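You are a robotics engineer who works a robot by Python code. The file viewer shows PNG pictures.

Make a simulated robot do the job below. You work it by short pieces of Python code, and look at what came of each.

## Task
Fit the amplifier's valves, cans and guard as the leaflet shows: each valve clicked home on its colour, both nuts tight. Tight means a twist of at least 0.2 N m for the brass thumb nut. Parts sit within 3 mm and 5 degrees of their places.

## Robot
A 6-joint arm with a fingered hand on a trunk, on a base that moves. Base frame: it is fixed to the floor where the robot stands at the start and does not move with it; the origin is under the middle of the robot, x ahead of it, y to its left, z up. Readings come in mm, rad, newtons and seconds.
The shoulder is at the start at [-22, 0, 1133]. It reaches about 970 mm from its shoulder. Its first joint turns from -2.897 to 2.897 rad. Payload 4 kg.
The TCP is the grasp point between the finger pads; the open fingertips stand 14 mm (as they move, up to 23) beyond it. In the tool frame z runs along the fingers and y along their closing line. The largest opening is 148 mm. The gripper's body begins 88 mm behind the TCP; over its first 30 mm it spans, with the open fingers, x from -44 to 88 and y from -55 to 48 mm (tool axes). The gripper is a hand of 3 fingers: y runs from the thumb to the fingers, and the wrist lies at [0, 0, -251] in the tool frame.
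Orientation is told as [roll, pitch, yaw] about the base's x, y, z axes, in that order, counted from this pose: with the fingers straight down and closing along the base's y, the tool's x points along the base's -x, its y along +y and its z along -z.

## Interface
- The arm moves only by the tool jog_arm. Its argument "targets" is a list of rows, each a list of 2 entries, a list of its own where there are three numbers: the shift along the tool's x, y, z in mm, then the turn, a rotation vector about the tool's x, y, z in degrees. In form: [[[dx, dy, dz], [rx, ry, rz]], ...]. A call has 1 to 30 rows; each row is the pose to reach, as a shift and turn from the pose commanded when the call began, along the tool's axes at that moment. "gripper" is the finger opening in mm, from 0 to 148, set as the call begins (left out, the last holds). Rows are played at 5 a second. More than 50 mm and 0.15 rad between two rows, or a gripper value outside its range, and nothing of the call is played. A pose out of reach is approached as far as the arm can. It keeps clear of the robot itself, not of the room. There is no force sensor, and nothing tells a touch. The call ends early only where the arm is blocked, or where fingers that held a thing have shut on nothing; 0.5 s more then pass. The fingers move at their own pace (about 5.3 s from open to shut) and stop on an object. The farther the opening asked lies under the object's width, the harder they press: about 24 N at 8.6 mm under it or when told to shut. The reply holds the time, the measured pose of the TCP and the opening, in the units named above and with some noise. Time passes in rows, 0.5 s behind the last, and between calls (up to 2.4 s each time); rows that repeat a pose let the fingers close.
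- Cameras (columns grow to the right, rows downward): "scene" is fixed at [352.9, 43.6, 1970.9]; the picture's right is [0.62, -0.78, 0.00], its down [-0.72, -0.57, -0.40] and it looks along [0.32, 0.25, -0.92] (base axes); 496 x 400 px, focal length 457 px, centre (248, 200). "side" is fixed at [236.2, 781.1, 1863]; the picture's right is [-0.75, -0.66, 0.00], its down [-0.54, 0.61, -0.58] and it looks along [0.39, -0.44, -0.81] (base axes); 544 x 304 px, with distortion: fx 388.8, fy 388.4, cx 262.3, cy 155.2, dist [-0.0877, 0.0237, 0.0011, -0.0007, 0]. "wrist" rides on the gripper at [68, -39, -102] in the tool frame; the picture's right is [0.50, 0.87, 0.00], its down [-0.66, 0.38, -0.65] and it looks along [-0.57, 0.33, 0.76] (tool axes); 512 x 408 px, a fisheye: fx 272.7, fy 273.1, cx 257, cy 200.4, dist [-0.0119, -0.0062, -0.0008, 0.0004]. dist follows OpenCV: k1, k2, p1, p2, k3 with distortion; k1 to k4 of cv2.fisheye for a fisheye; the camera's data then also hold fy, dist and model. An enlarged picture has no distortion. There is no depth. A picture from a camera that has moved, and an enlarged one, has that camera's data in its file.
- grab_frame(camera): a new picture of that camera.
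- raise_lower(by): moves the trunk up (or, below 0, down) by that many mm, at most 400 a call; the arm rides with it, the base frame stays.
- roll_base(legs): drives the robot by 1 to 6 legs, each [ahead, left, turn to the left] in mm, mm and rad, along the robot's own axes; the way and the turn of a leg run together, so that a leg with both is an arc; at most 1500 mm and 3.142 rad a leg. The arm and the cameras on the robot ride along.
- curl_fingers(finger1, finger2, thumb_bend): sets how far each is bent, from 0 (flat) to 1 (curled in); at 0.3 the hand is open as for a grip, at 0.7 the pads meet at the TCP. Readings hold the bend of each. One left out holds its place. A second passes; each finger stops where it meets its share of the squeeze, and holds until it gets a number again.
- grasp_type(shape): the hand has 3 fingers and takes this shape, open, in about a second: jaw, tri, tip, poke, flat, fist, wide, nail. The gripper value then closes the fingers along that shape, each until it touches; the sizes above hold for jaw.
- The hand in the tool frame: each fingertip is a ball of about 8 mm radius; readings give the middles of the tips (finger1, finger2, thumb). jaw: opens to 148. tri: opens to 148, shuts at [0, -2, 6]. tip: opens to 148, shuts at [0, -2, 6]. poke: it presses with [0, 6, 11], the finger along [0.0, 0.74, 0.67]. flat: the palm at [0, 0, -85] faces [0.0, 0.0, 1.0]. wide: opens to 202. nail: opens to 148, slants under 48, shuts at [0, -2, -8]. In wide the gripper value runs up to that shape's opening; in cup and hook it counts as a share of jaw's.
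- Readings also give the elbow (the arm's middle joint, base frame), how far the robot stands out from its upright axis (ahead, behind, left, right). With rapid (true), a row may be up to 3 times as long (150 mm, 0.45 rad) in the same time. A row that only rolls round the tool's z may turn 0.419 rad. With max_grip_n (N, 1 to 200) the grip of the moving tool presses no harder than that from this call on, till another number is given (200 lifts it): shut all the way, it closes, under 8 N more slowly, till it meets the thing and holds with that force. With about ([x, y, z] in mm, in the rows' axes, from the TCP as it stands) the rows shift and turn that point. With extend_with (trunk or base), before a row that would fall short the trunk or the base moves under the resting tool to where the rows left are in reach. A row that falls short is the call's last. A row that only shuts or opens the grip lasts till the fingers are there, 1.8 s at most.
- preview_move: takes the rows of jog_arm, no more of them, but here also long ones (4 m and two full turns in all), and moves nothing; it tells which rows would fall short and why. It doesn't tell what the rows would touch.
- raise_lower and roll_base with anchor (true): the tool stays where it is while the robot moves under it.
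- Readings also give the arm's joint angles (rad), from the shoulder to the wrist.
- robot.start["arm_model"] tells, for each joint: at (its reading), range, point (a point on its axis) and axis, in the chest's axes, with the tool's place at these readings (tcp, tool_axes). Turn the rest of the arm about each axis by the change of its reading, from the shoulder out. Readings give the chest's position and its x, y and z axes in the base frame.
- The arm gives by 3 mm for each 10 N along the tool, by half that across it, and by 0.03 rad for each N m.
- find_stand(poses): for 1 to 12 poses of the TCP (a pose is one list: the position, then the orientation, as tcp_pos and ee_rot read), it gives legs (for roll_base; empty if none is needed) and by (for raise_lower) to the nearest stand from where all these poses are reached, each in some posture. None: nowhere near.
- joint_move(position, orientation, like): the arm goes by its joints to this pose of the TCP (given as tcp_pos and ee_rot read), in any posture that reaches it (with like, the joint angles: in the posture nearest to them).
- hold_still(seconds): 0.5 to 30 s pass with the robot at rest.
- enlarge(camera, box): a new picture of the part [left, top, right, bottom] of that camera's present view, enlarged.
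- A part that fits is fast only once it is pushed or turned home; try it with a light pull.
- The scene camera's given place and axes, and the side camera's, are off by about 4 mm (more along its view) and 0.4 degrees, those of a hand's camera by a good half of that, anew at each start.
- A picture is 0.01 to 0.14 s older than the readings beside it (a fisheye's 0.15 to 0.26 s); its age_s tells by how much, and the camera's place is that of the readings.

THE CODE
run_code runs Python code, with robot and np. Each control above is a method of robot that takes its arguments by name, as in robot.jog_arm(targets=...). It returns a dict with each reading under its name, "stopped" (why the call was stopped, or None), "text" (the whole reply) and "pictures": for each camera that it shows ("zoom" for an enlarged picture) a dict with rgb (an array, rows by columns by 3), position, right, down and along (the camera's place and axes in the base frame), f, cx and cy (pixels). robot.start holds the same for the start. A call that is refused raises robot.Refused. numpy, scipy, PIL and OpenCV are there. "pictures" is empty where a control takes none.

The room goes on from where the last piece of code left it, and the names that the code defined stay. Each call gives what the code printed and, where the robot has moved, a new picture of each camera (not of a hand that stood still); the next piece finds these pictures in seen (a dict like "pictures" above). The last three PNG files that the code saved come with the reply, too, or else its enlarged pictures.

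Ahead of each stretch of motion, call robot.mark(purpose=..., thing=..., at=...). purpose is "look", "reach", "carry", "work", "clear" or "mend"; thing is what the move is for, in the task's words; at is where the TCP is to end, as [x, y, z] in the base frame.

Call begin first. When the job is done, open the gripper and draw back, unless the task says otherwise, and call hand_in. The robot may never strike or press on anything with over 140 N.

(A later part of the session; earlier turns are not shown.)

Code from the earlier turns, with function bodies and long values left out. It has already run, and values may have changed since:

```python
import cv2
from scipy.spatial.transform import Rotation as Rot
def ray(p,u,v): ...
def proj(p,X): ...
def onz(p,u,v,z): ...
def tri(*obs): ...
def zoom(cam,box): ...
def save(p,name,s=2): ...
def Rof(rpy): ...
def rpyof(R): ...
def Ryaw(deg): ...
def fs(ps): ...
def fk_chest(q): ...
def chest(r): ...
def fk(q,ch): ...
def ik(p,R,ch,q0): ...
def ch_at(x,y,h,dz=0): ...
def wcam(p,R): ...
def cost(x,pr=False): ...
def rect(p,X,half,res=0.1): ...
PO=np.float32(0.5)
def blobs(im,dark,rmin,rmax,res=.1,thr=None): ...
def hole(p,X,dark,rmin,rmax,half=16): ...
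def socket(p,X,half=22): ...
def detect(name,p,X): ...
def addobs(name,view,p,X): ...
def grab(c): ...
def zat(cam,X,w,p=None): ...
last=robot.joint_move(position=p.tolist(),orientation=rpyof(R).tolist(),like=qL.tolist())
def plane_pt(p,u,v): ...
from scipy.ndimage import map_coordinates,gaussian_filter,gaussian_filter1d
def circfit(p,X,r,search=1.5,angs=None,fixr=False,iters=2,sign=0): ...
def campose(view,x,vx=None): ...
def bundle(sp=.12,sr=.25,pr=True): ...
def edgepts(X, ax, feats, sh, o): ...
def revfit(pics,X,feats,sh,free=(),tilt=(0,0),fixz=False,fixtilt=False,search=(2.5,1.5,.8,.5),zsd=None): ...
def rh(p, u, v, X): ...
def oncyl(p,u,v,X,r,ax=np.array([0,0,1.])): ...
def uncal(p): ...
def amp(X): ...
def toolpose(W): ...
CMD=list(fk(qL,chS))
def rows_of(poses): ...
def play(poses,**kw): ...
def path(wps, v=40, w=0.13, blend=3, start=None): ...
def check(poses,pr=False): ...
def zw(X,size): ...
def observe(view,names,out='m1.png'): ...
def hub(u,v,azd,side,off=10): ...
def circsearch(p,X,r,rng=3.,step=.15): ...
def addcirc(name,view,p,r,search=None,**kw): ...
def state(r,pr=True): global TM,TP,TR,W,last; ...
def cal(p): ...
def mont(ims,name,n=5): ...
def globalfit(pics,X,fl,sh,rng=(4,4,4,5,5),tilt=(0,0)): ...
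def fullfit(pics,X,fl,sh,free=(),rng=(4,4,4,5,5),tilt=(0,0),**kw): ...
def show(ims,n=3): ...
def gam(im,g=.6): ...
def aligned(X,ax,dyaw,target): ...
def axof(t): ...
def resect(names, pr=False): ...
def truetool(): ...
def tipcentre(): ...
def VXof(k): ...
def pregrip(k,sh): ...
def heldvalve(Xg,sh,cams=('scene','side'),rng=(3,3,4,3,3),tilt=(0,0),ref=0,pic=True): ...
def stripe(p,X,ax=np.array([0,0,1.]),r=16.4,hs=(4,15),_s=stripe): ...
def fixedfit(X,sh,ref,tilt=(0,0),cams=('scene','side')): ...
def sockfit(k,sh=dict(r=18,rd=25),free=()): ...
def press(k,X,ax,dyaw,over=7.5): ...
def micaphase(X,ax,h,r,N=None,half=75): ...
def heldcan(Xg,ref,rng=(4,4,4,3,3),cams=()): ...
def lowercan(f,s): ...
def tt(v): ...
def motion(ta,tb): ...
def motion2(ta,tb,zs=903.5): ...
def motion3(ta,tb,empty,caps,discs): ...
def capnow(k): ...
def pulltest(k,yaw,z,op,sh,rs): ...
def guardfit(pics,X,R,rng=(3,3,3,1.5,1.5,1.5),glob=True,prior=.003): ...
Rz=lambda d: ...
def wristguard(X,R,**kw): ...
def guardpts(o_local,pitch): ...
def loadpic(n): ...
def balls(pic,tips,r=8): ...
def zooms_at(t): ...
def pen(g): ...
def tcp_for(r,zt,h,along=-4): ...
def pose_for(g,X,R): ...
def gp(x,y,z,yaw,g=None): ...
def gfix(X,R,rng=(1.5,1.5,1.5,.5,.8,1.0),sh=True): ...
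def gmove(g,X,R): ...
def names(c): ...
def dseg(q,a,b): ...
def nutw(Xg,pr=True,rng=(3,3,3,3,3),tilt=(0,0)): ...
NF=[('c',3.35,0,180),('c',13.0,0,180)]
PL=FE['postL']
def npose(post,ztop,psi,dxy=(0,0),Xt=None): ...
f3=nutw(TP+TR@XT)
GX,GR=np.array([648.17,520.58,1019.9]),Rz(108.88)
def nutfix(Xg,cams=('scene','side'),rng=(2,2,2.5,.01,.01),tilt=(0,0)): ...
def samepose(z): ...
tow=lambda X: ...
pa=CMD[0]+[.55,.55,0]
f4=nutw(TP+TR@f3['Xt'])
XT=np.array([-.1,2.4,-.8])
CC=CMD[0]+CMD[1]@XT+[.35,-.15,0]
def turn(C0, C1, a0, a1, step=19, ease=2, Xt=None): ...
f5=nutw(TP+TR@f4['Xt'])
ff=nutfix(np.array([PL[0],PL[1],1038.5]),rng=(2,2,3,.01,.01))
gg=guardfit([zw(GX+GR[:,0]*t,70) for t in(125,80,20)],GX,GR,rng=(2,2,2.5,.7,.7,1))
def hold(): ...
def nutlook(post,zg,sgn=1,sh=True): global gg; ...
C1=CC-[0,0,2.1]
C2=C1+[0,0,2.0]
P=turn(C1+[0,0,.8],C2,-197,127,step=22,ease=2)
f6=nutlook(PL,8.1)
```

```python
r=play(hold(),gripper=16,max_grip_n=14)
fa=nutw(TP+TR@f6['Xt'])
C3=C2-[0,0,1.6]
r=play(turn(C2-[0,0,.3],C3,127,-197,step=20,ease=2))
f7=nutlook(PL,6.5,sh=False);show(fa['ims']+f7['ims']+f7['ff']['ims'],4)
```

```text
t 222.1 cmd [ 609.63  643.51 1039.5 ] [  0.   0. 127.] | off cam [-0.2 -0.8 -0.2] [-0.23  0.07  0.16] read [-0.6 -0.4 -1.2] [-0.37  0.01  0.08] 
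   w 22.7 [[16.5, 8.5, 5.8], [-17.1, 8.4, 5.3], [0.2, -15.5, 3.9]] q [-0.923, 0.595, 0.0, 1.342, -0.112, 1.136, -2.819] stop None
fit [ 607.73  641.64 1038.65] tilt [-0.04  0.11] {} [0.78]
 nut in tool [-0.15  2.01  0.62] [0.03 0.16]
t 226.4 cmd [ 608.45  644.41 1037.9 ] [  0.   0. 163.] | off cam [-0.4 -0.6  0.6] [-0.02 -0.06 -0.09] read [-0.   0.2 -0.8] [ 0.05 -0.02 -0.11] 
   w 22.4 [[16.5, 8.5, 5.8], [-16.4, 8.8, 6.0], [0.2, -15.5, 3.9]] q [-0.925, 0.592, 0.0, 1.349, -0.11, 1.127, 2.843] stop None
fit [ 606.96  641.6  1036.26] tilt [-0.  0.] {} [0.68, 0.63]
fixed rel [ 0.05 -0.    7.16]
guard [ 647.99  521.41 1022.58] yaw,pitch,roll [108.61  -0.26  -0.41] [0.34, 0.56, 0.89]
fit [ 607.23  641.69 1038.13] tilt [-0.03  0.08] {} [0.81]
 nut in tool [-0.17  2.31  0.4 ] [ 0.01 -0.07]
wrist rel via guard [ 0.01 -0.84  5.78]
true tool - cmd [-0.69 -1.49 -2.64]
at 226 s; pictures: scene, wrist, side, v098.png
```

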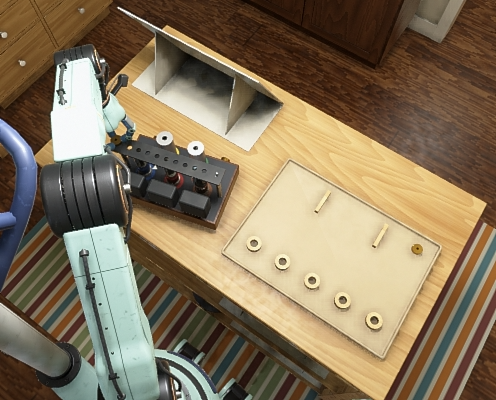

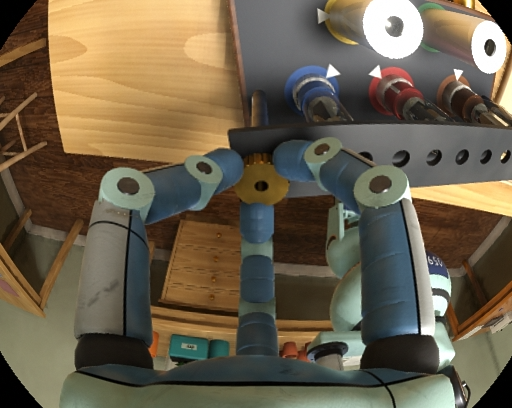

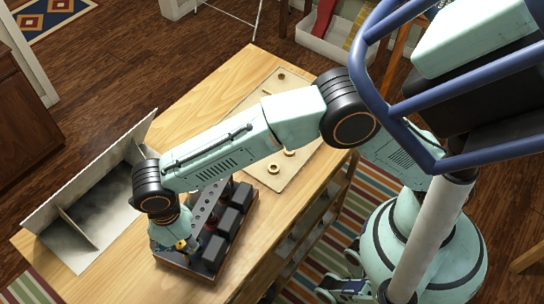

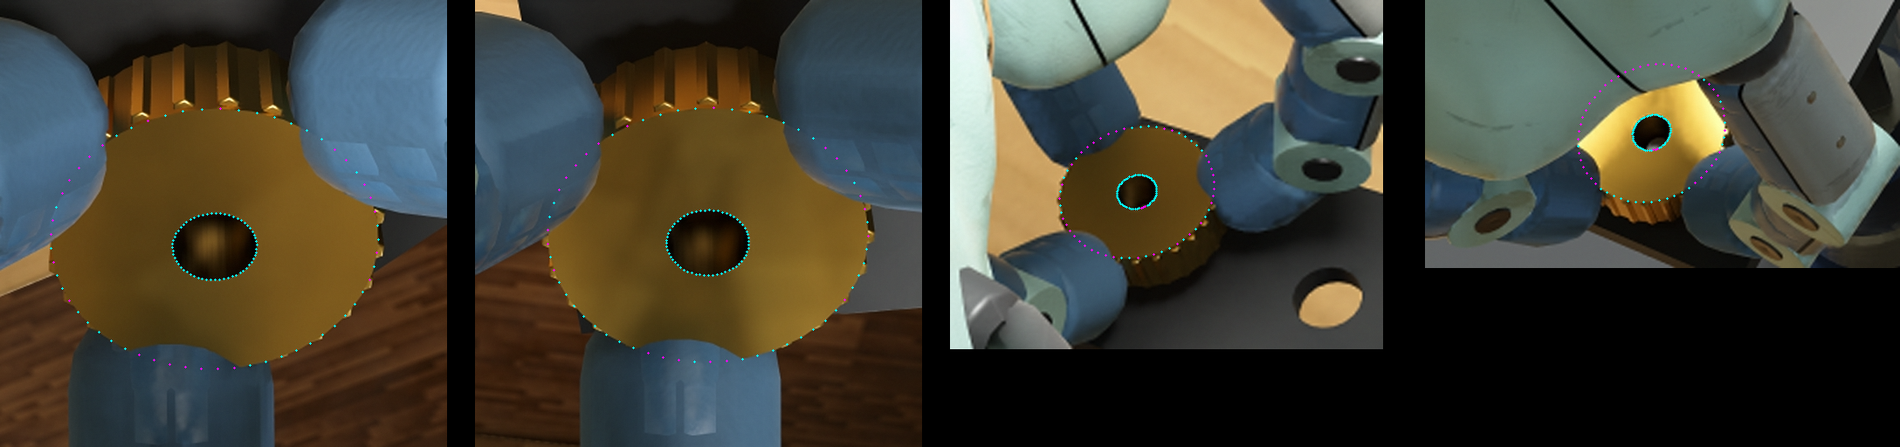

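```python
def stroke(C,aend,astart,aend2=None,grip=14,drop=1.1,lift=.3,gr=16):
    # hand at C, yaw aend and closed: let go, wind back to astart, grip, and screw on to aend2
    aend2=aend if aend2 is None else aend2
    Cb=C+[0,0,lift];t0=last['time']
    P=hold()+turn(C,Cb,aend,astart,step=22,ease=2);play(P,gripper=35);print('rows',len(P),'took',round(last['time']-t0,1))
    Ce=Cb-[0,0,drop];play(hold()+turn(Cb,Ce,astart,aend2,step=20,ease=2),gripper=gr,max_grip_n=grip)
    return Ce
C4=stroke(C3,-197,127,lift=.5)
ff=nutfix(PL+[0,0,6.3],rng=(1,1,2,.01,.01));print('fixed rel',(ff['X']-PL).round(2));fa=nutw(TP+TR@f7['Xt']);ims=fa['ims']+ff['ims']
if 5.95<(ff['X']-PL)[2]<6.6:
    C4=stroke(C4,-197,127,lift=.2)
    ff=nutfix(PL+[0,0,5.4],rng=(1,1,2,.01,.01));print('fixed rel',(ff['X']-PL).round(2));fa=nutw(TP+TR@f7['Xt']);ims+=fa['ims']+ff['ims']
show(ims,3)
```

```text
t 231.1 cmd [ 609.63  643.51 1038.4 ] [  0.   0. 127.] | off cam [-0.3 -2.1  0.7] [-0.05  0.06 -0.09] read [-1.4  0.5  0.7] [-0.11  0.06 -0.03] 
   w 33.8 [[23.1, 13.3, 6.1], [-23.1, 12.7, 5.8], [-0.5, -24.6, 5.9]] q [-0.922, 0.593, 0.0, 1.346, -0.11, 1.131, -2.817] stop None
rows 18 took 4.7
t 236.2 cmd [ 608.45  644.41 1037.3 ] [  0.   0. 163.] | off cam [ 1.7 -1.2 -0.6] [ 0.07 -0.03 -0.27] read [ 0.1 -0.9 -0.6] [ 0.11 -0.21 -0.11] 
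   w 21.9 [[15.6, 9.3, 4.3], [-16.7, 9.7, 4.9], [0.0, -15.1, 5.3]] q [-0.925, 0.593, 0.0, 1.351, -0.112, 1.124, 2.845] stop None
fit [ 606.94  641.61 1035.37] tilt [-0.01  0.  ] {} [0.65, 0.62]
fixed rel [0.04 0.01 6.27]
fit [ 608.54  641.2  1036.31] tilt [-0.01  0.1 ] {} [0.72]
 nut in tool [-0.95  2.44  0.43] [-0.03 -0.17]
t 240.9 cmd [ 609.63  643.51 1037.5 ] [  0.   0. 127.] | off cam [-1.7 -0.6  1.4] [-0.32  0.17  0.02] read [-1.8 -0.1 -0.1] [-0.26  0.16  0.08] 
   w 34.4 [[21.4, 11.4, 6.1], [-21.3, 13.7, 6.3], [0.1, -25.0, 5.4]] q [-0.923, 0.597, 0.0, 1.342, -0.11, 1.134, -2.817] stop None
rows 18 took 4.7
t 245.9 cmd [ 608.45  644.41 1036.4 ] [  0.   0. 163.] | off cam [-0.6 -0.7 -0.3] [0.1  0.18 0.04] read [-0.4 -0.6 -0. ] [0.14 0.26 0.18] 
   w 21.7 [[17.3, 9.4, 5.5], [-14.3, 9.7, 5.7], [-0.1, -15.2, 4.5]] q [-0.925, 0.595, 0.0, 1.349, -0.105, 1.126, 2.838] stop None
fit [ 606.94  641.6  1034.49] tilt [ 0. -0.] {} [0.68, 0.61]
fixed rel [0.04 0.   5.39]
fit [ 607.49  641.79 1035.72] tilt [-0.38  0.01] {} [0.74]
 nut in tool [0.25 1.9  0.39] [-0.56  0.05]
at 246 s; pictures: scene, wrist, side, v099.png
```

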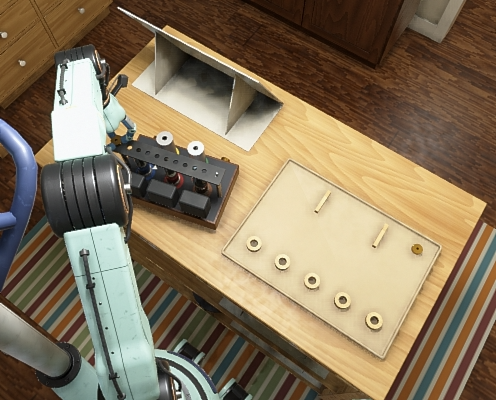

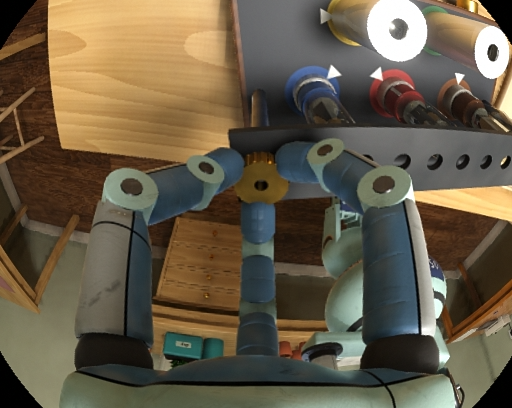

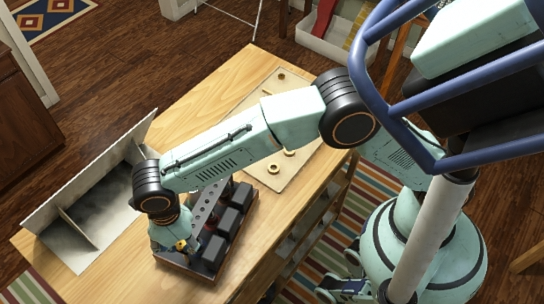

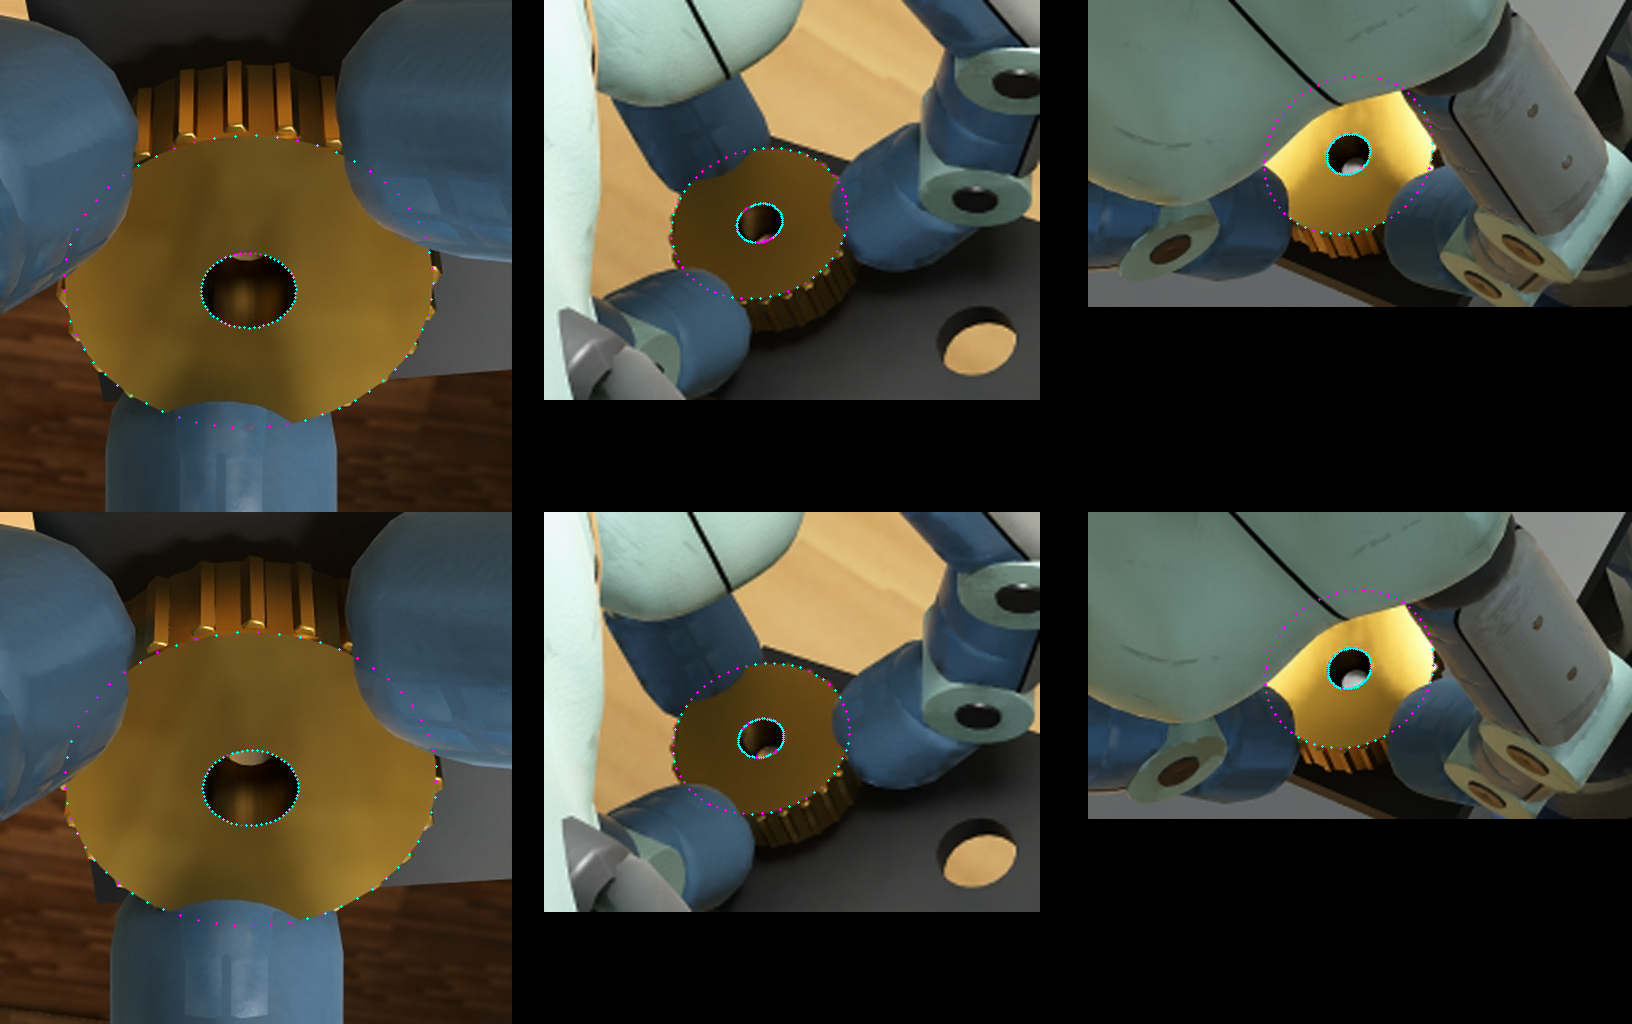

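```python
def strip(f,lab=''):
    # the nut's near side unrolled, in tool angle: 8 px a degree
    c=cal(f['z']);p_,R_=truetool();a=np.radians(np.arange(-30-34,-30+34,.125));h=np.arange(-2.5,10.5,.1)
    A,H=np.meshgrid(a,h);rr=np.where(H<0,13.2+H,13.2);L=np.stack([rr*np.cos(A),rr*np.sin(A),np.maximum(H,0)],-1).reshape(-1,3)
    uv=proj(c,f['X']+L@R_.T)-PO;im=np.stack([map_coordinates(c['rgb'][...,k].astype(float),[uv[:,1],uv[:,0]],order=1) for k in range(3)],1).reshape(*A.shape,3)
    g=np.abs(np.gradient(np.log(im[40:105,:,0].mean(0)+8)));m=np.abs(np.degrees(a)+30)<=22.5;ph=np.degrees(np.angle((g[m]*np.exp(24j*a[m])).sum()))/24
    im=np.ascontiguousarray(gam(np.clip(im,0,255).astype(np.uint8),.6))
    for d in range(-30,31,15): cv2.line(im,(272+d*8,0),(272+d*8,12),(0,255,255),1)
    cv2.putText(im,'%s %.1f'%(lab,ph),(4,124),0,.5,(255,255,255),1);print(' knurl phase in hand %.1f'%ph);return im
ST=[]
def tl(post,zg,lab):
    global ff,fa
    ff=nutfix(post+[0,0,zg],rng=(.3,.3,1,.01,.01));fa=nutw(TP+TR@fa['Xt'],rng=(2,2,2,2,2))
    hs=[]
    for z in ff['zs']:
        c=cal(z);f=revfit([z],ff['X'],NF,{},fixz=True,fixtilt=True,search=(.5,.4));d=f['X']-c['position'];d/=d[2];hs.append(round(float(f['X'][2]+((AXY-f['X'][:2])@d[:2])/(d[:2]@d[:2])-post[2]),3))
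    print(lab,'fixed rel',(ff['X']-post).round(2),'height by each camera',hs);ST.append(strip(fa,lab))
AXY=PL[:2]+[.04,0]
tl(PL,5.4,'before')
C5=C4+[0,0,.1]
play(hold()+turn(C4,C5,-197,127,step=22,ease=2),gripper=35)
play(hold(),gripper=12,max_grip_n=24);tl(PL,5.4,'127')
C6=C5-[0,0,.5]
play(turn(C5,C6,127,-5,step=16,ease=2));tl(PL,5.05,'-5')
show(ST,1);show(fa['ims']+ff['ims'],3)
```

```text
fit [ 606.94  641.6  1034.48] tilt [ 0.01 -0.  ] {} [0.68, 0.61]
fit [ 607.49  641.8  1035.72] tilt [-0.38 -0.06] {} [0.76]
 nut in tool [0.25 1.9  0.38] [-0.54  0.12]
before fixed rel [0.04 0.   5.39] height by each camera [5.303, 5.478]
 knurl phase in hand 1.2
t 250.5 cmd [ 609.63  643.51 1036.5 ] [  0.   0. 127.] | off cam [-0.1 -1.3 -1.1] [-0.21  0.21  0.34] read [-0.9 -0.2 -0.9] [-0.23  0.11  0.31] 
   w 36.1 [[22.3, 12.2, 6.0], [-21.7, 12.2, 5.0], [-0.1, -25.1, 5.2]] q [-0.923, 0.597, 0.0, 1.344, -0.11, 1.131, -2.82] stop None
t 252.0 cmd [ 609.63  643.51 1036.5 ] [  0.   0. 127.] | off cam [-0.4 -0.7 -0.9] [-0.22  0.1   0.05] read [-1.   0.1 -1.6] [-0.38  0.22  0.08] 
   w 21.7 [[17.7, 8.9, 5.2], [-16.1, 5.7, 5.0], [0.2, -14.4, 4.1]] q [-0.923, 0.599, 0.0, 1.344, -0.11, 1.129, -2.819] stop None
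fit [ 607.03  641.87 1034.01] tilt [ 0.   -0.01] {} [0.76, 0.14]
fit [ 606.99  641.17 1035.99] tilt [0.   0.02] {} [0.72]
 nut in tool [-0.06  2.75 -0.37] [0.1  0.19]
127 fixed rel [0.12 0.27 4.92] height by each camera [5.323, 5.477]
 knurl phase in hand -6.1
t 254.6 cmd [ 607.34  639.77 1036.  ] [ 0.  0. -5.] | off cam [ 1.2 -2.1 -0.7] [-0.13  0.04  0.05] read [ 2.4 -0.6 -2.4] [-0.06 -0.05  0.02] 
   w 21.5 [[17.4, 7.7, 5.1], [-16.0, 8.4, 5.0], [0.2, -14.4, 4.1]] q [-0.92, 0.583, 0.0, 1.374, -0.112, 1.114, -0.513] stop None
fit [ 606.9   641.61 1034.13] tilt [-0.01 -0.  ] {} [0.71, 0.27]
fit [ 608.21  640.42 1035.54] tilt [0.24 0.  ] {} [0.73]
 nut in tool [ 0.6   2.73 -0.27] [-0.21 -0.11]
-5 fixed rel [-0.    0.01  5.03] height by each camera [4.989, 5.259]
 knurl phase in hand 2.8
at 255 s; pictures: scene, wrist, side, v100.png, v101.png
```

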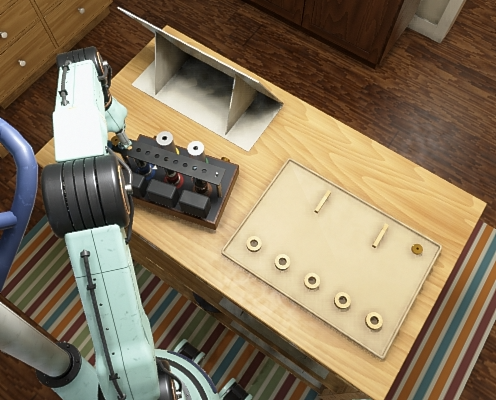

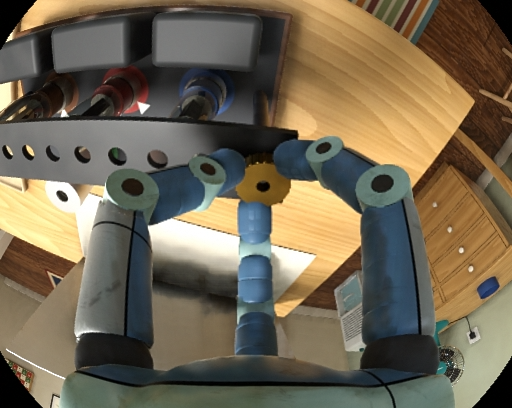

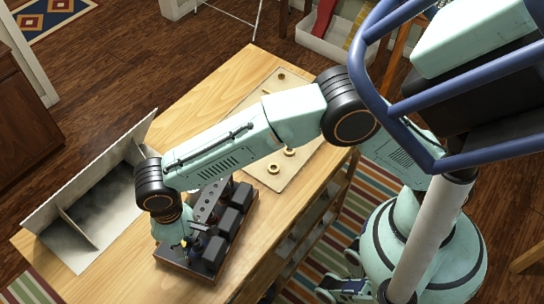

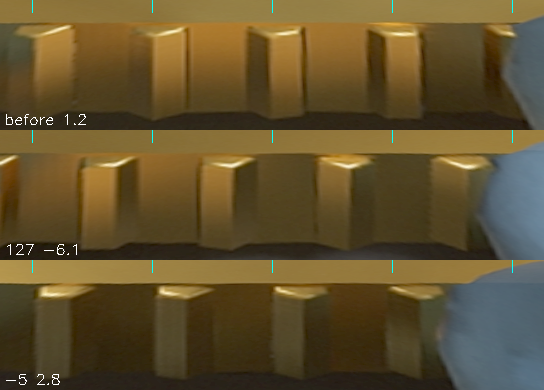

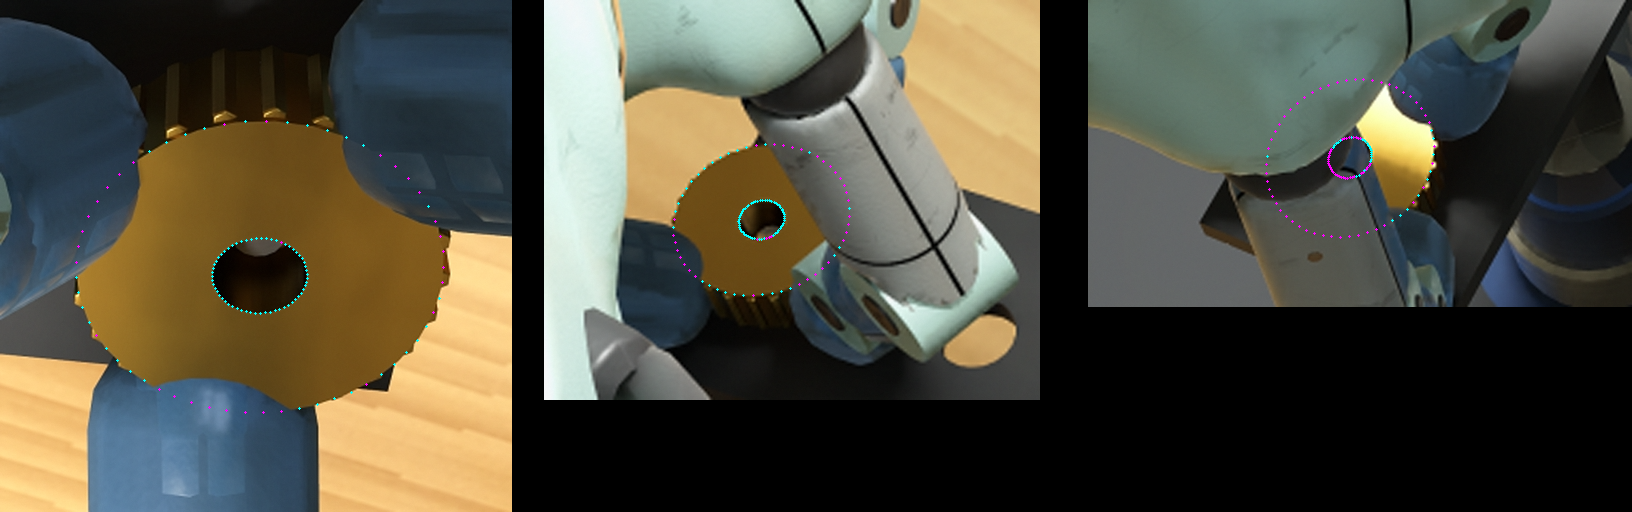

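```python
play(turn(C6,C6,-5,-42.5,step=8,ease=1));tl(PL,4.95,'-42.5')
show(ST,1);show(fa['ims']+ff['ims'],3)
```

```text
t 256.0 cmd [ 605.96  640.45 1036.  ] [  0.    0.  -42.5] | off cam [ 0.7 -1.2 -1.3] [-0.16  0.14  0.17] read [-0.3 -1.4 -1.4] [-0.21  0.27  0.04] 
   w 21.5 [[16.2, 8.1, 5.1], [-15.4, 6.8, 4.5], [0.5, -14.5, 4.9]] q [-0.923, 0.585, 0.0, 1.374, -0.112, 1.115, 0.141] stop None
fit [ 606.93  641.59 1034.03] tilt [-0.01  0.  ] {} [0.7, 0.48]
fit [ 608.22  641.56 1034.99] tilt [0.03 0.16] {} [0.78]
 nut in tool [ 0.38  2.75 -0.33] [ 0.07 -0.07]
-42.5 fixed rel [ 0.02 -0.01  4.93] height by each camera [4.851, 5.058]
 knurl phase in hand 5.8
at 256 s; pictures: scene, wrist, side, v102.png, v103.png
```

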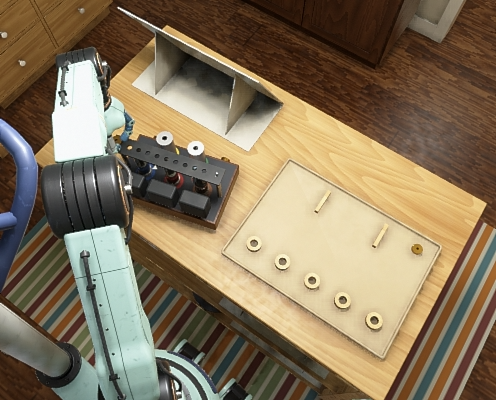

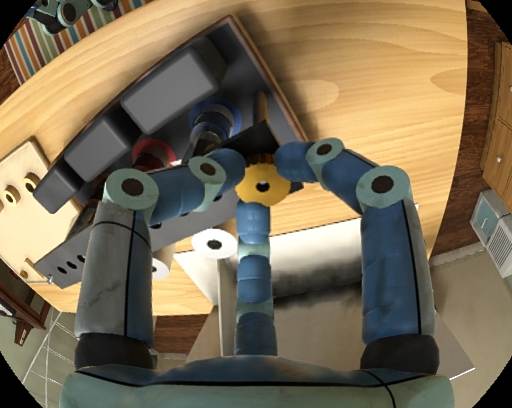

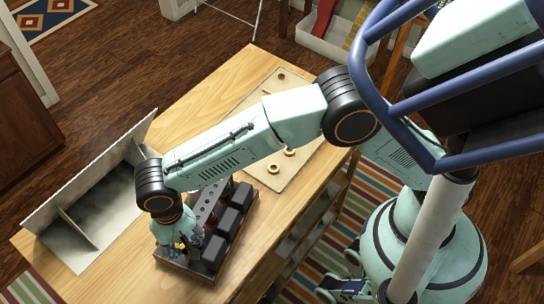

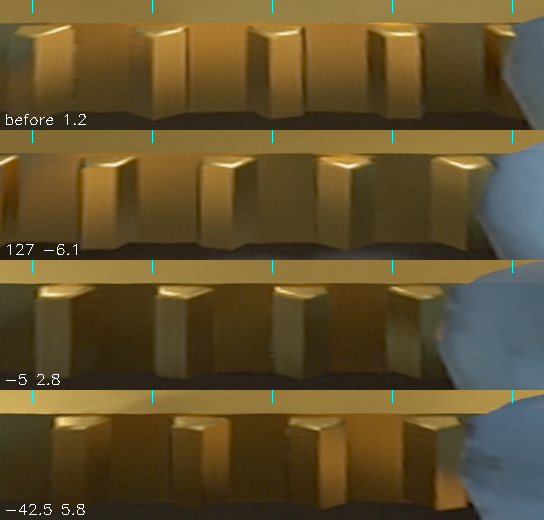

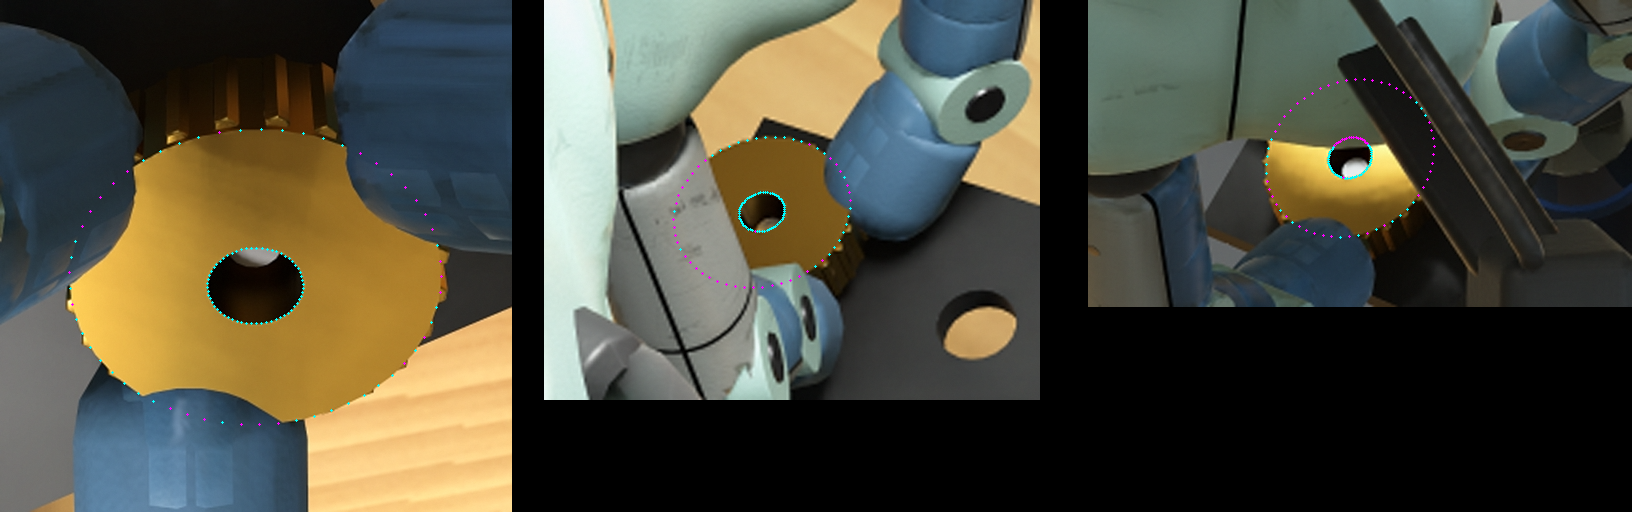

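```python
play(turn(C6,C6,-42.5,-65,step=5,ease=1));tl(PL,4.9,'-65')
show(ST,1);show(fa['ims']+ff['ims'],3)
```

```text
t 257.7 cmd [ 605.43  641.22 1036.  ] [  0.   0. -65.] | off cam [-0.8 -2.8 -0.7] [-0.16  0.2  -0.14] read [-0.7 -2.1 -0.9] [-0.12  0.13 -0.09] 
   w 21.1 [[18.7, 7.6, 4.7], [-15.4, 8.0, 4.3], [0.5, -14.5, 4.9]] q [-0.923, 0.583, 0.0, 1.375, -0.112, 1.115, 0.539] stop None
fit [ 606.9   641.58 1034.01] tilt [ 0.   -0.01] {} [0.69, 0.38]
fit [ 606.81  640.34 1035.56] tilt [0.24 0.09] {} [0.84]
 nut in tool [ 0.87  2.77 -0.27] [-0.08  0.01]
-65 fixed rel [-0.01 -0.02  4.91] height by each camera [4.814, 5.029]
 knurl phase in hand 1.8
at 258 s; pictures: scene, wrist, side, v104.png, v105.png
```

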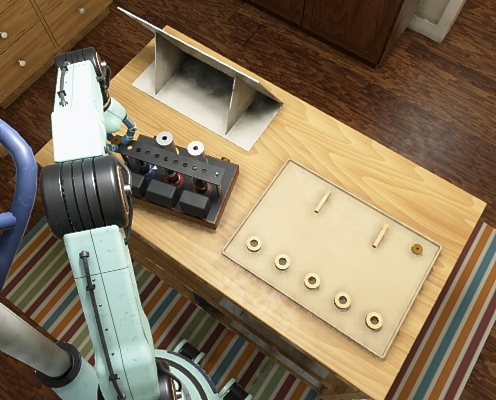

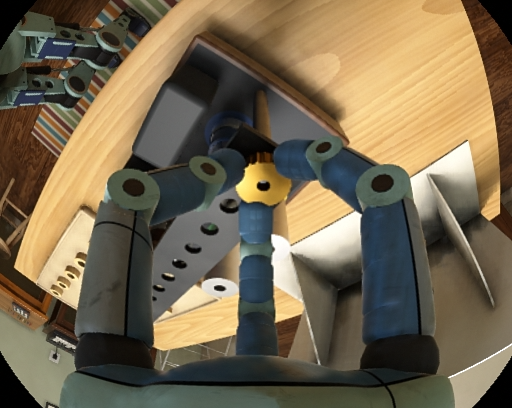

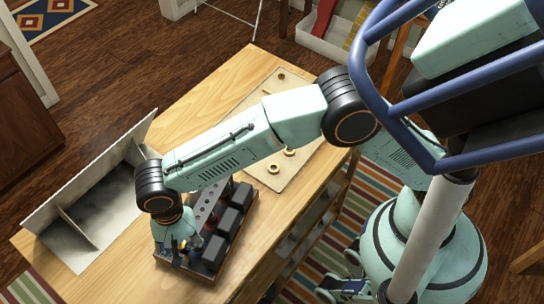

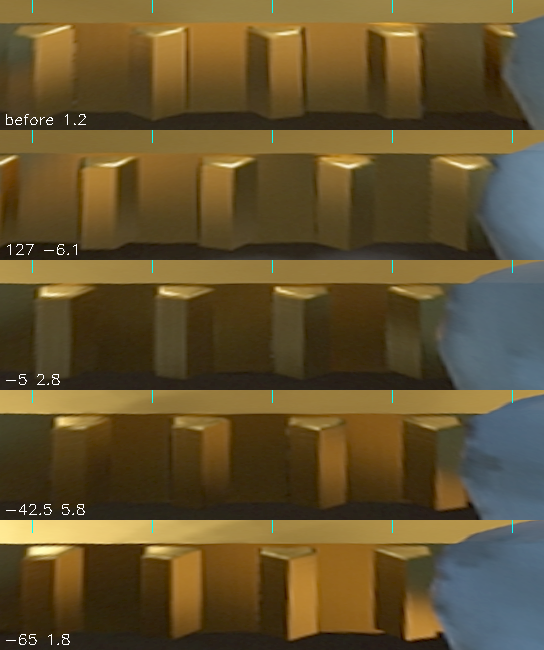

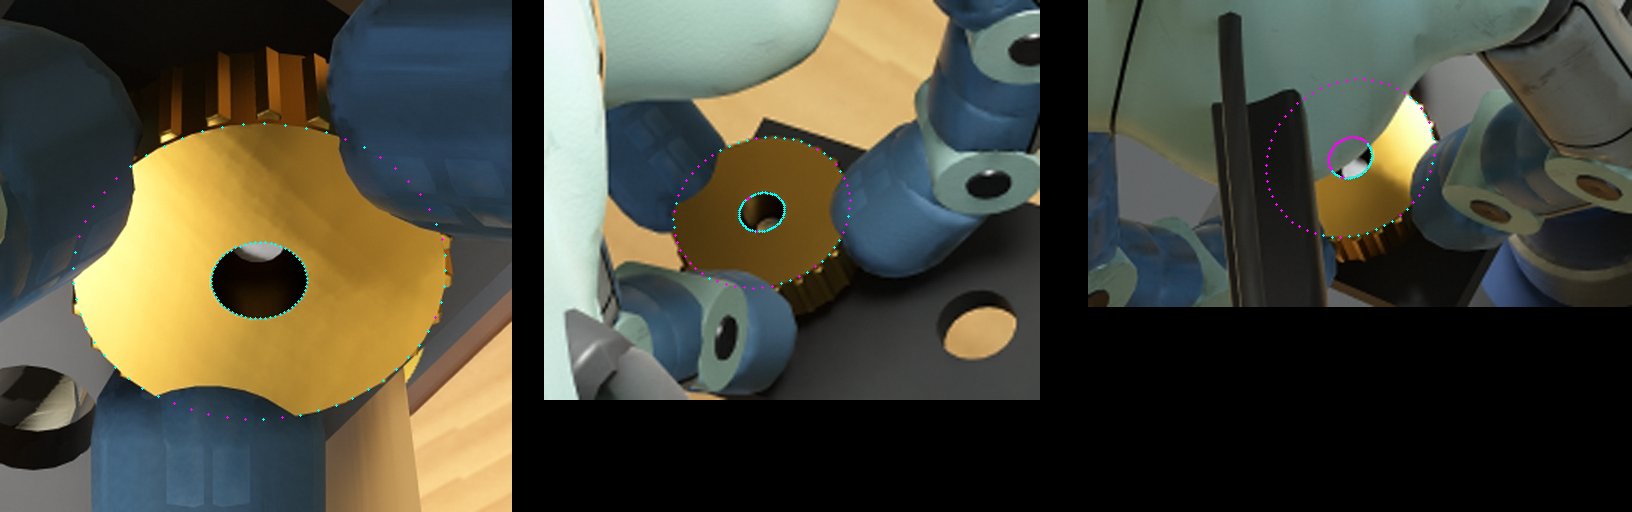

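```python
play(turn(C6,C6,-65,-117.5,step=8,ease=1));tl(PL,4.75,'-117.5')
show(ST[-4:],1);show(fa['ims']+ff['ims'],3)
```

```text
t 259.8 cmd [ 605.57  643.35 1036.  ] [   0.     0.  -117.5] | off cam [-0.2  0.7 -0. ] [ 0.03 -0.01  0.12] read [-0.6 -1.7 -2.3] [-0.1  -0.08  0.1 ] 
   w 21.5 [[17.5, 2.9, 4.2], [-13.6, 12.8, 5.5], [0.5, -14.5, 4.9]] q [-0.929, 0.588, 0.0, 1.367, -0.113, 1.117, 1.457] stop None
fit [ 606.91  641.66 1033.79] tilt [-0.01 -0.01] {} [0.7, 0.11]
fit [ 607.94  642.37 1036.35] tilt [-0.08 -0.26] {} [0.81]
 nut in tool [-0.3   3.02 -0.4 ] [-0.24  0.04]
-117.5 fixed rel [-0.    0.06  4.69] height by each camera [4.751, 4.787]
 knurl phase in hand 3.7
at 260 s; pictures: scene, wrist, side, v106.png, v107.png
```

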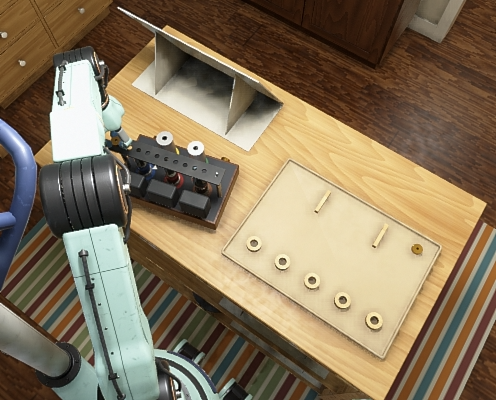

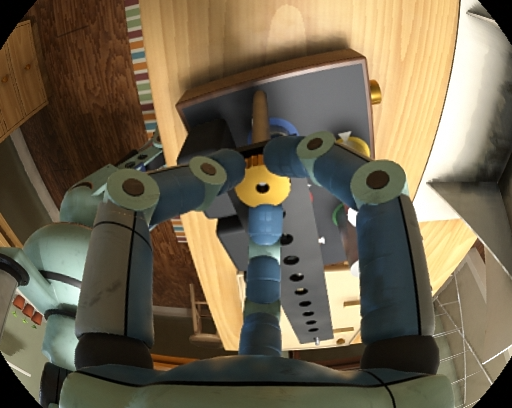

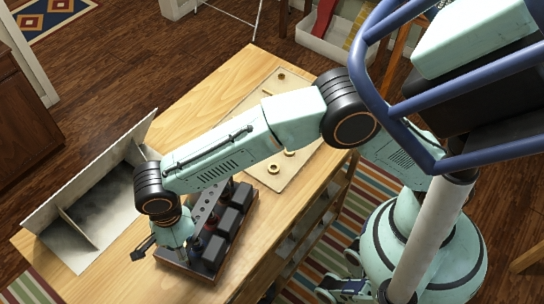

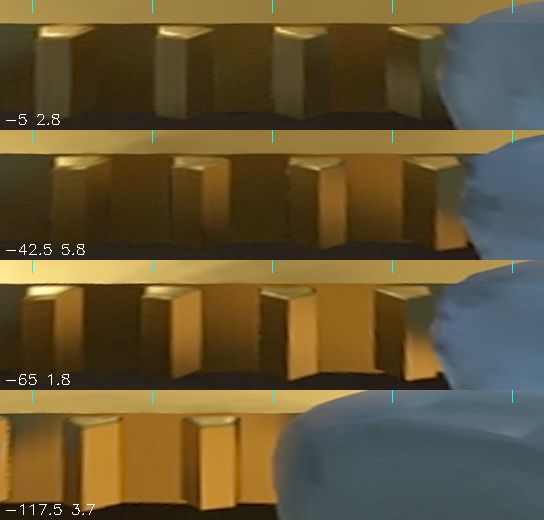

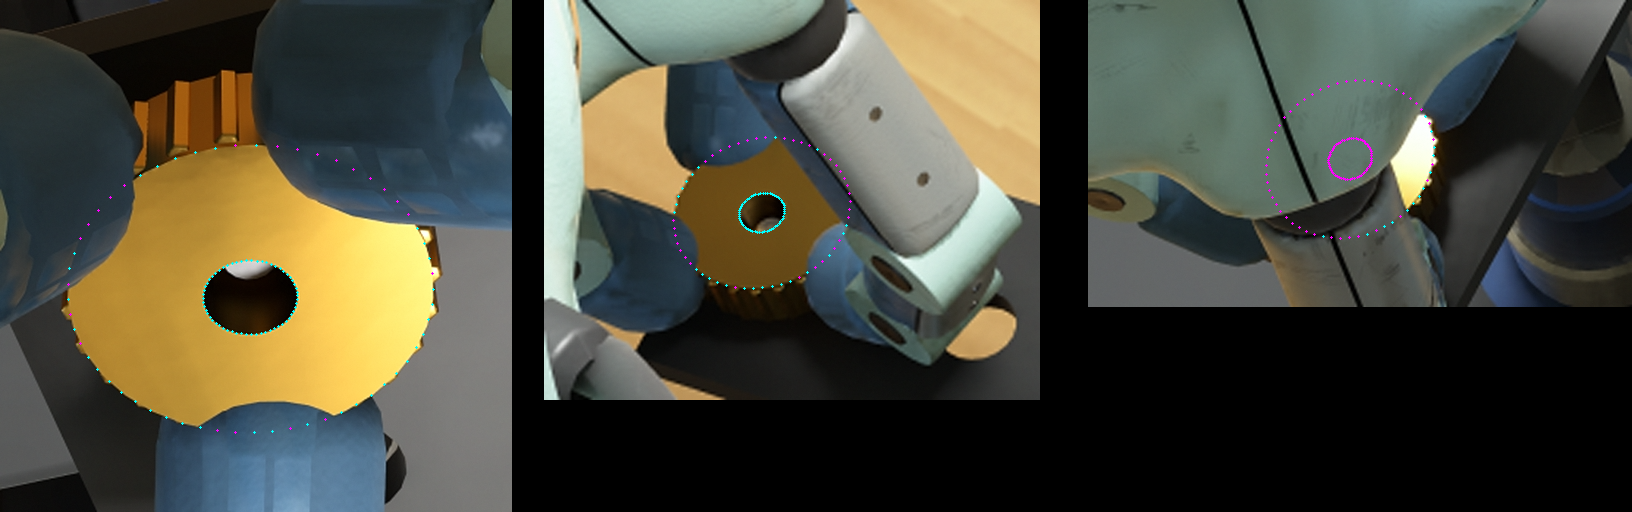

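```python
def trueyaw(sgn=1):
    global gg
    gg=guardfit([zw(GX+sgn*GR[:,0]*t,s) for t,s in((130,60),(60,80),(-20,90),(-110,90))],GX,GR,rng=(2.5,2.5,3,.7,.7,1))
    p_,R_=truetool();Rw=GR@gg['R'].T@R_;e=Rot.from_matrix(Rw@CMD[1].T).as_rotvec(degrees=True)
    print('true tool - cmd',(tow(p_)-CMD[0]).round(2),e.round(3));return e
ea=trueyaw();ia=gg['ims']
play(turn(C6,C6,-117.5,-140,step=4,ease=1));tl(PL,4.75,'-140')
eb=trueyaw()
show(ST[-4:],1);show(fa['ims']+ff['ims'],3);show(ia+gg['ims'],4)
```

```text
guard [ 648.41  521.25 1021.72] yaw,pitch,roll [108.65  -0.2   -0.27] [0.37, 0.74, 0.87, 0.85]
true tool - cmd [-0.87 -0.09 -2.32] [-0.247  0.185  0.352]
t 261.7 cmd [ 606.19  644.05 1036.  ] [   0.    0. -140.] | off cam [ 0.5  1.8 -1.6] [-0.06 -0.24  0.67] read [ 0.6  0.6 -1.7] [-0.05 -0.12  0.71] 
   w 21.6 [[15.3, 5.7, 3.4], [-16.8, 10.2, 4.9], [0.5, -14.5, 4.9]] q [-0.93, 0.592, 0.0, 1.36, -0.113, 1.117, 1.841] stop None
fit [ 606.89  641.65 1034.  ] tilt [-0.01 -0.  ] {} [0.19, 0.55]
fit [ 607.24  642.39 1034.64] tilt [-0.04 -0.06] {} [0.78]
 nut in tool [-1.81  2.96 -0.27] [0.08 0.23]
-140 fixed rel [-0.01  0.05  4.91] height by each camera [4.913, 4.752]
 knurl phase in hand -1.7
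guard [ 648.43  521.39 1020.82] yaw,pitch,roll [108.99   0.18   0.14] [0.52, 0.61, 0.29, 0.11]
true tool - cmd [ 0.46  0.98 -2.14] [ 0.153 -0.317  0.56 ]
at 262 s; pictures: scene, wrist, side, v108.png, v109.png, v110.png
```

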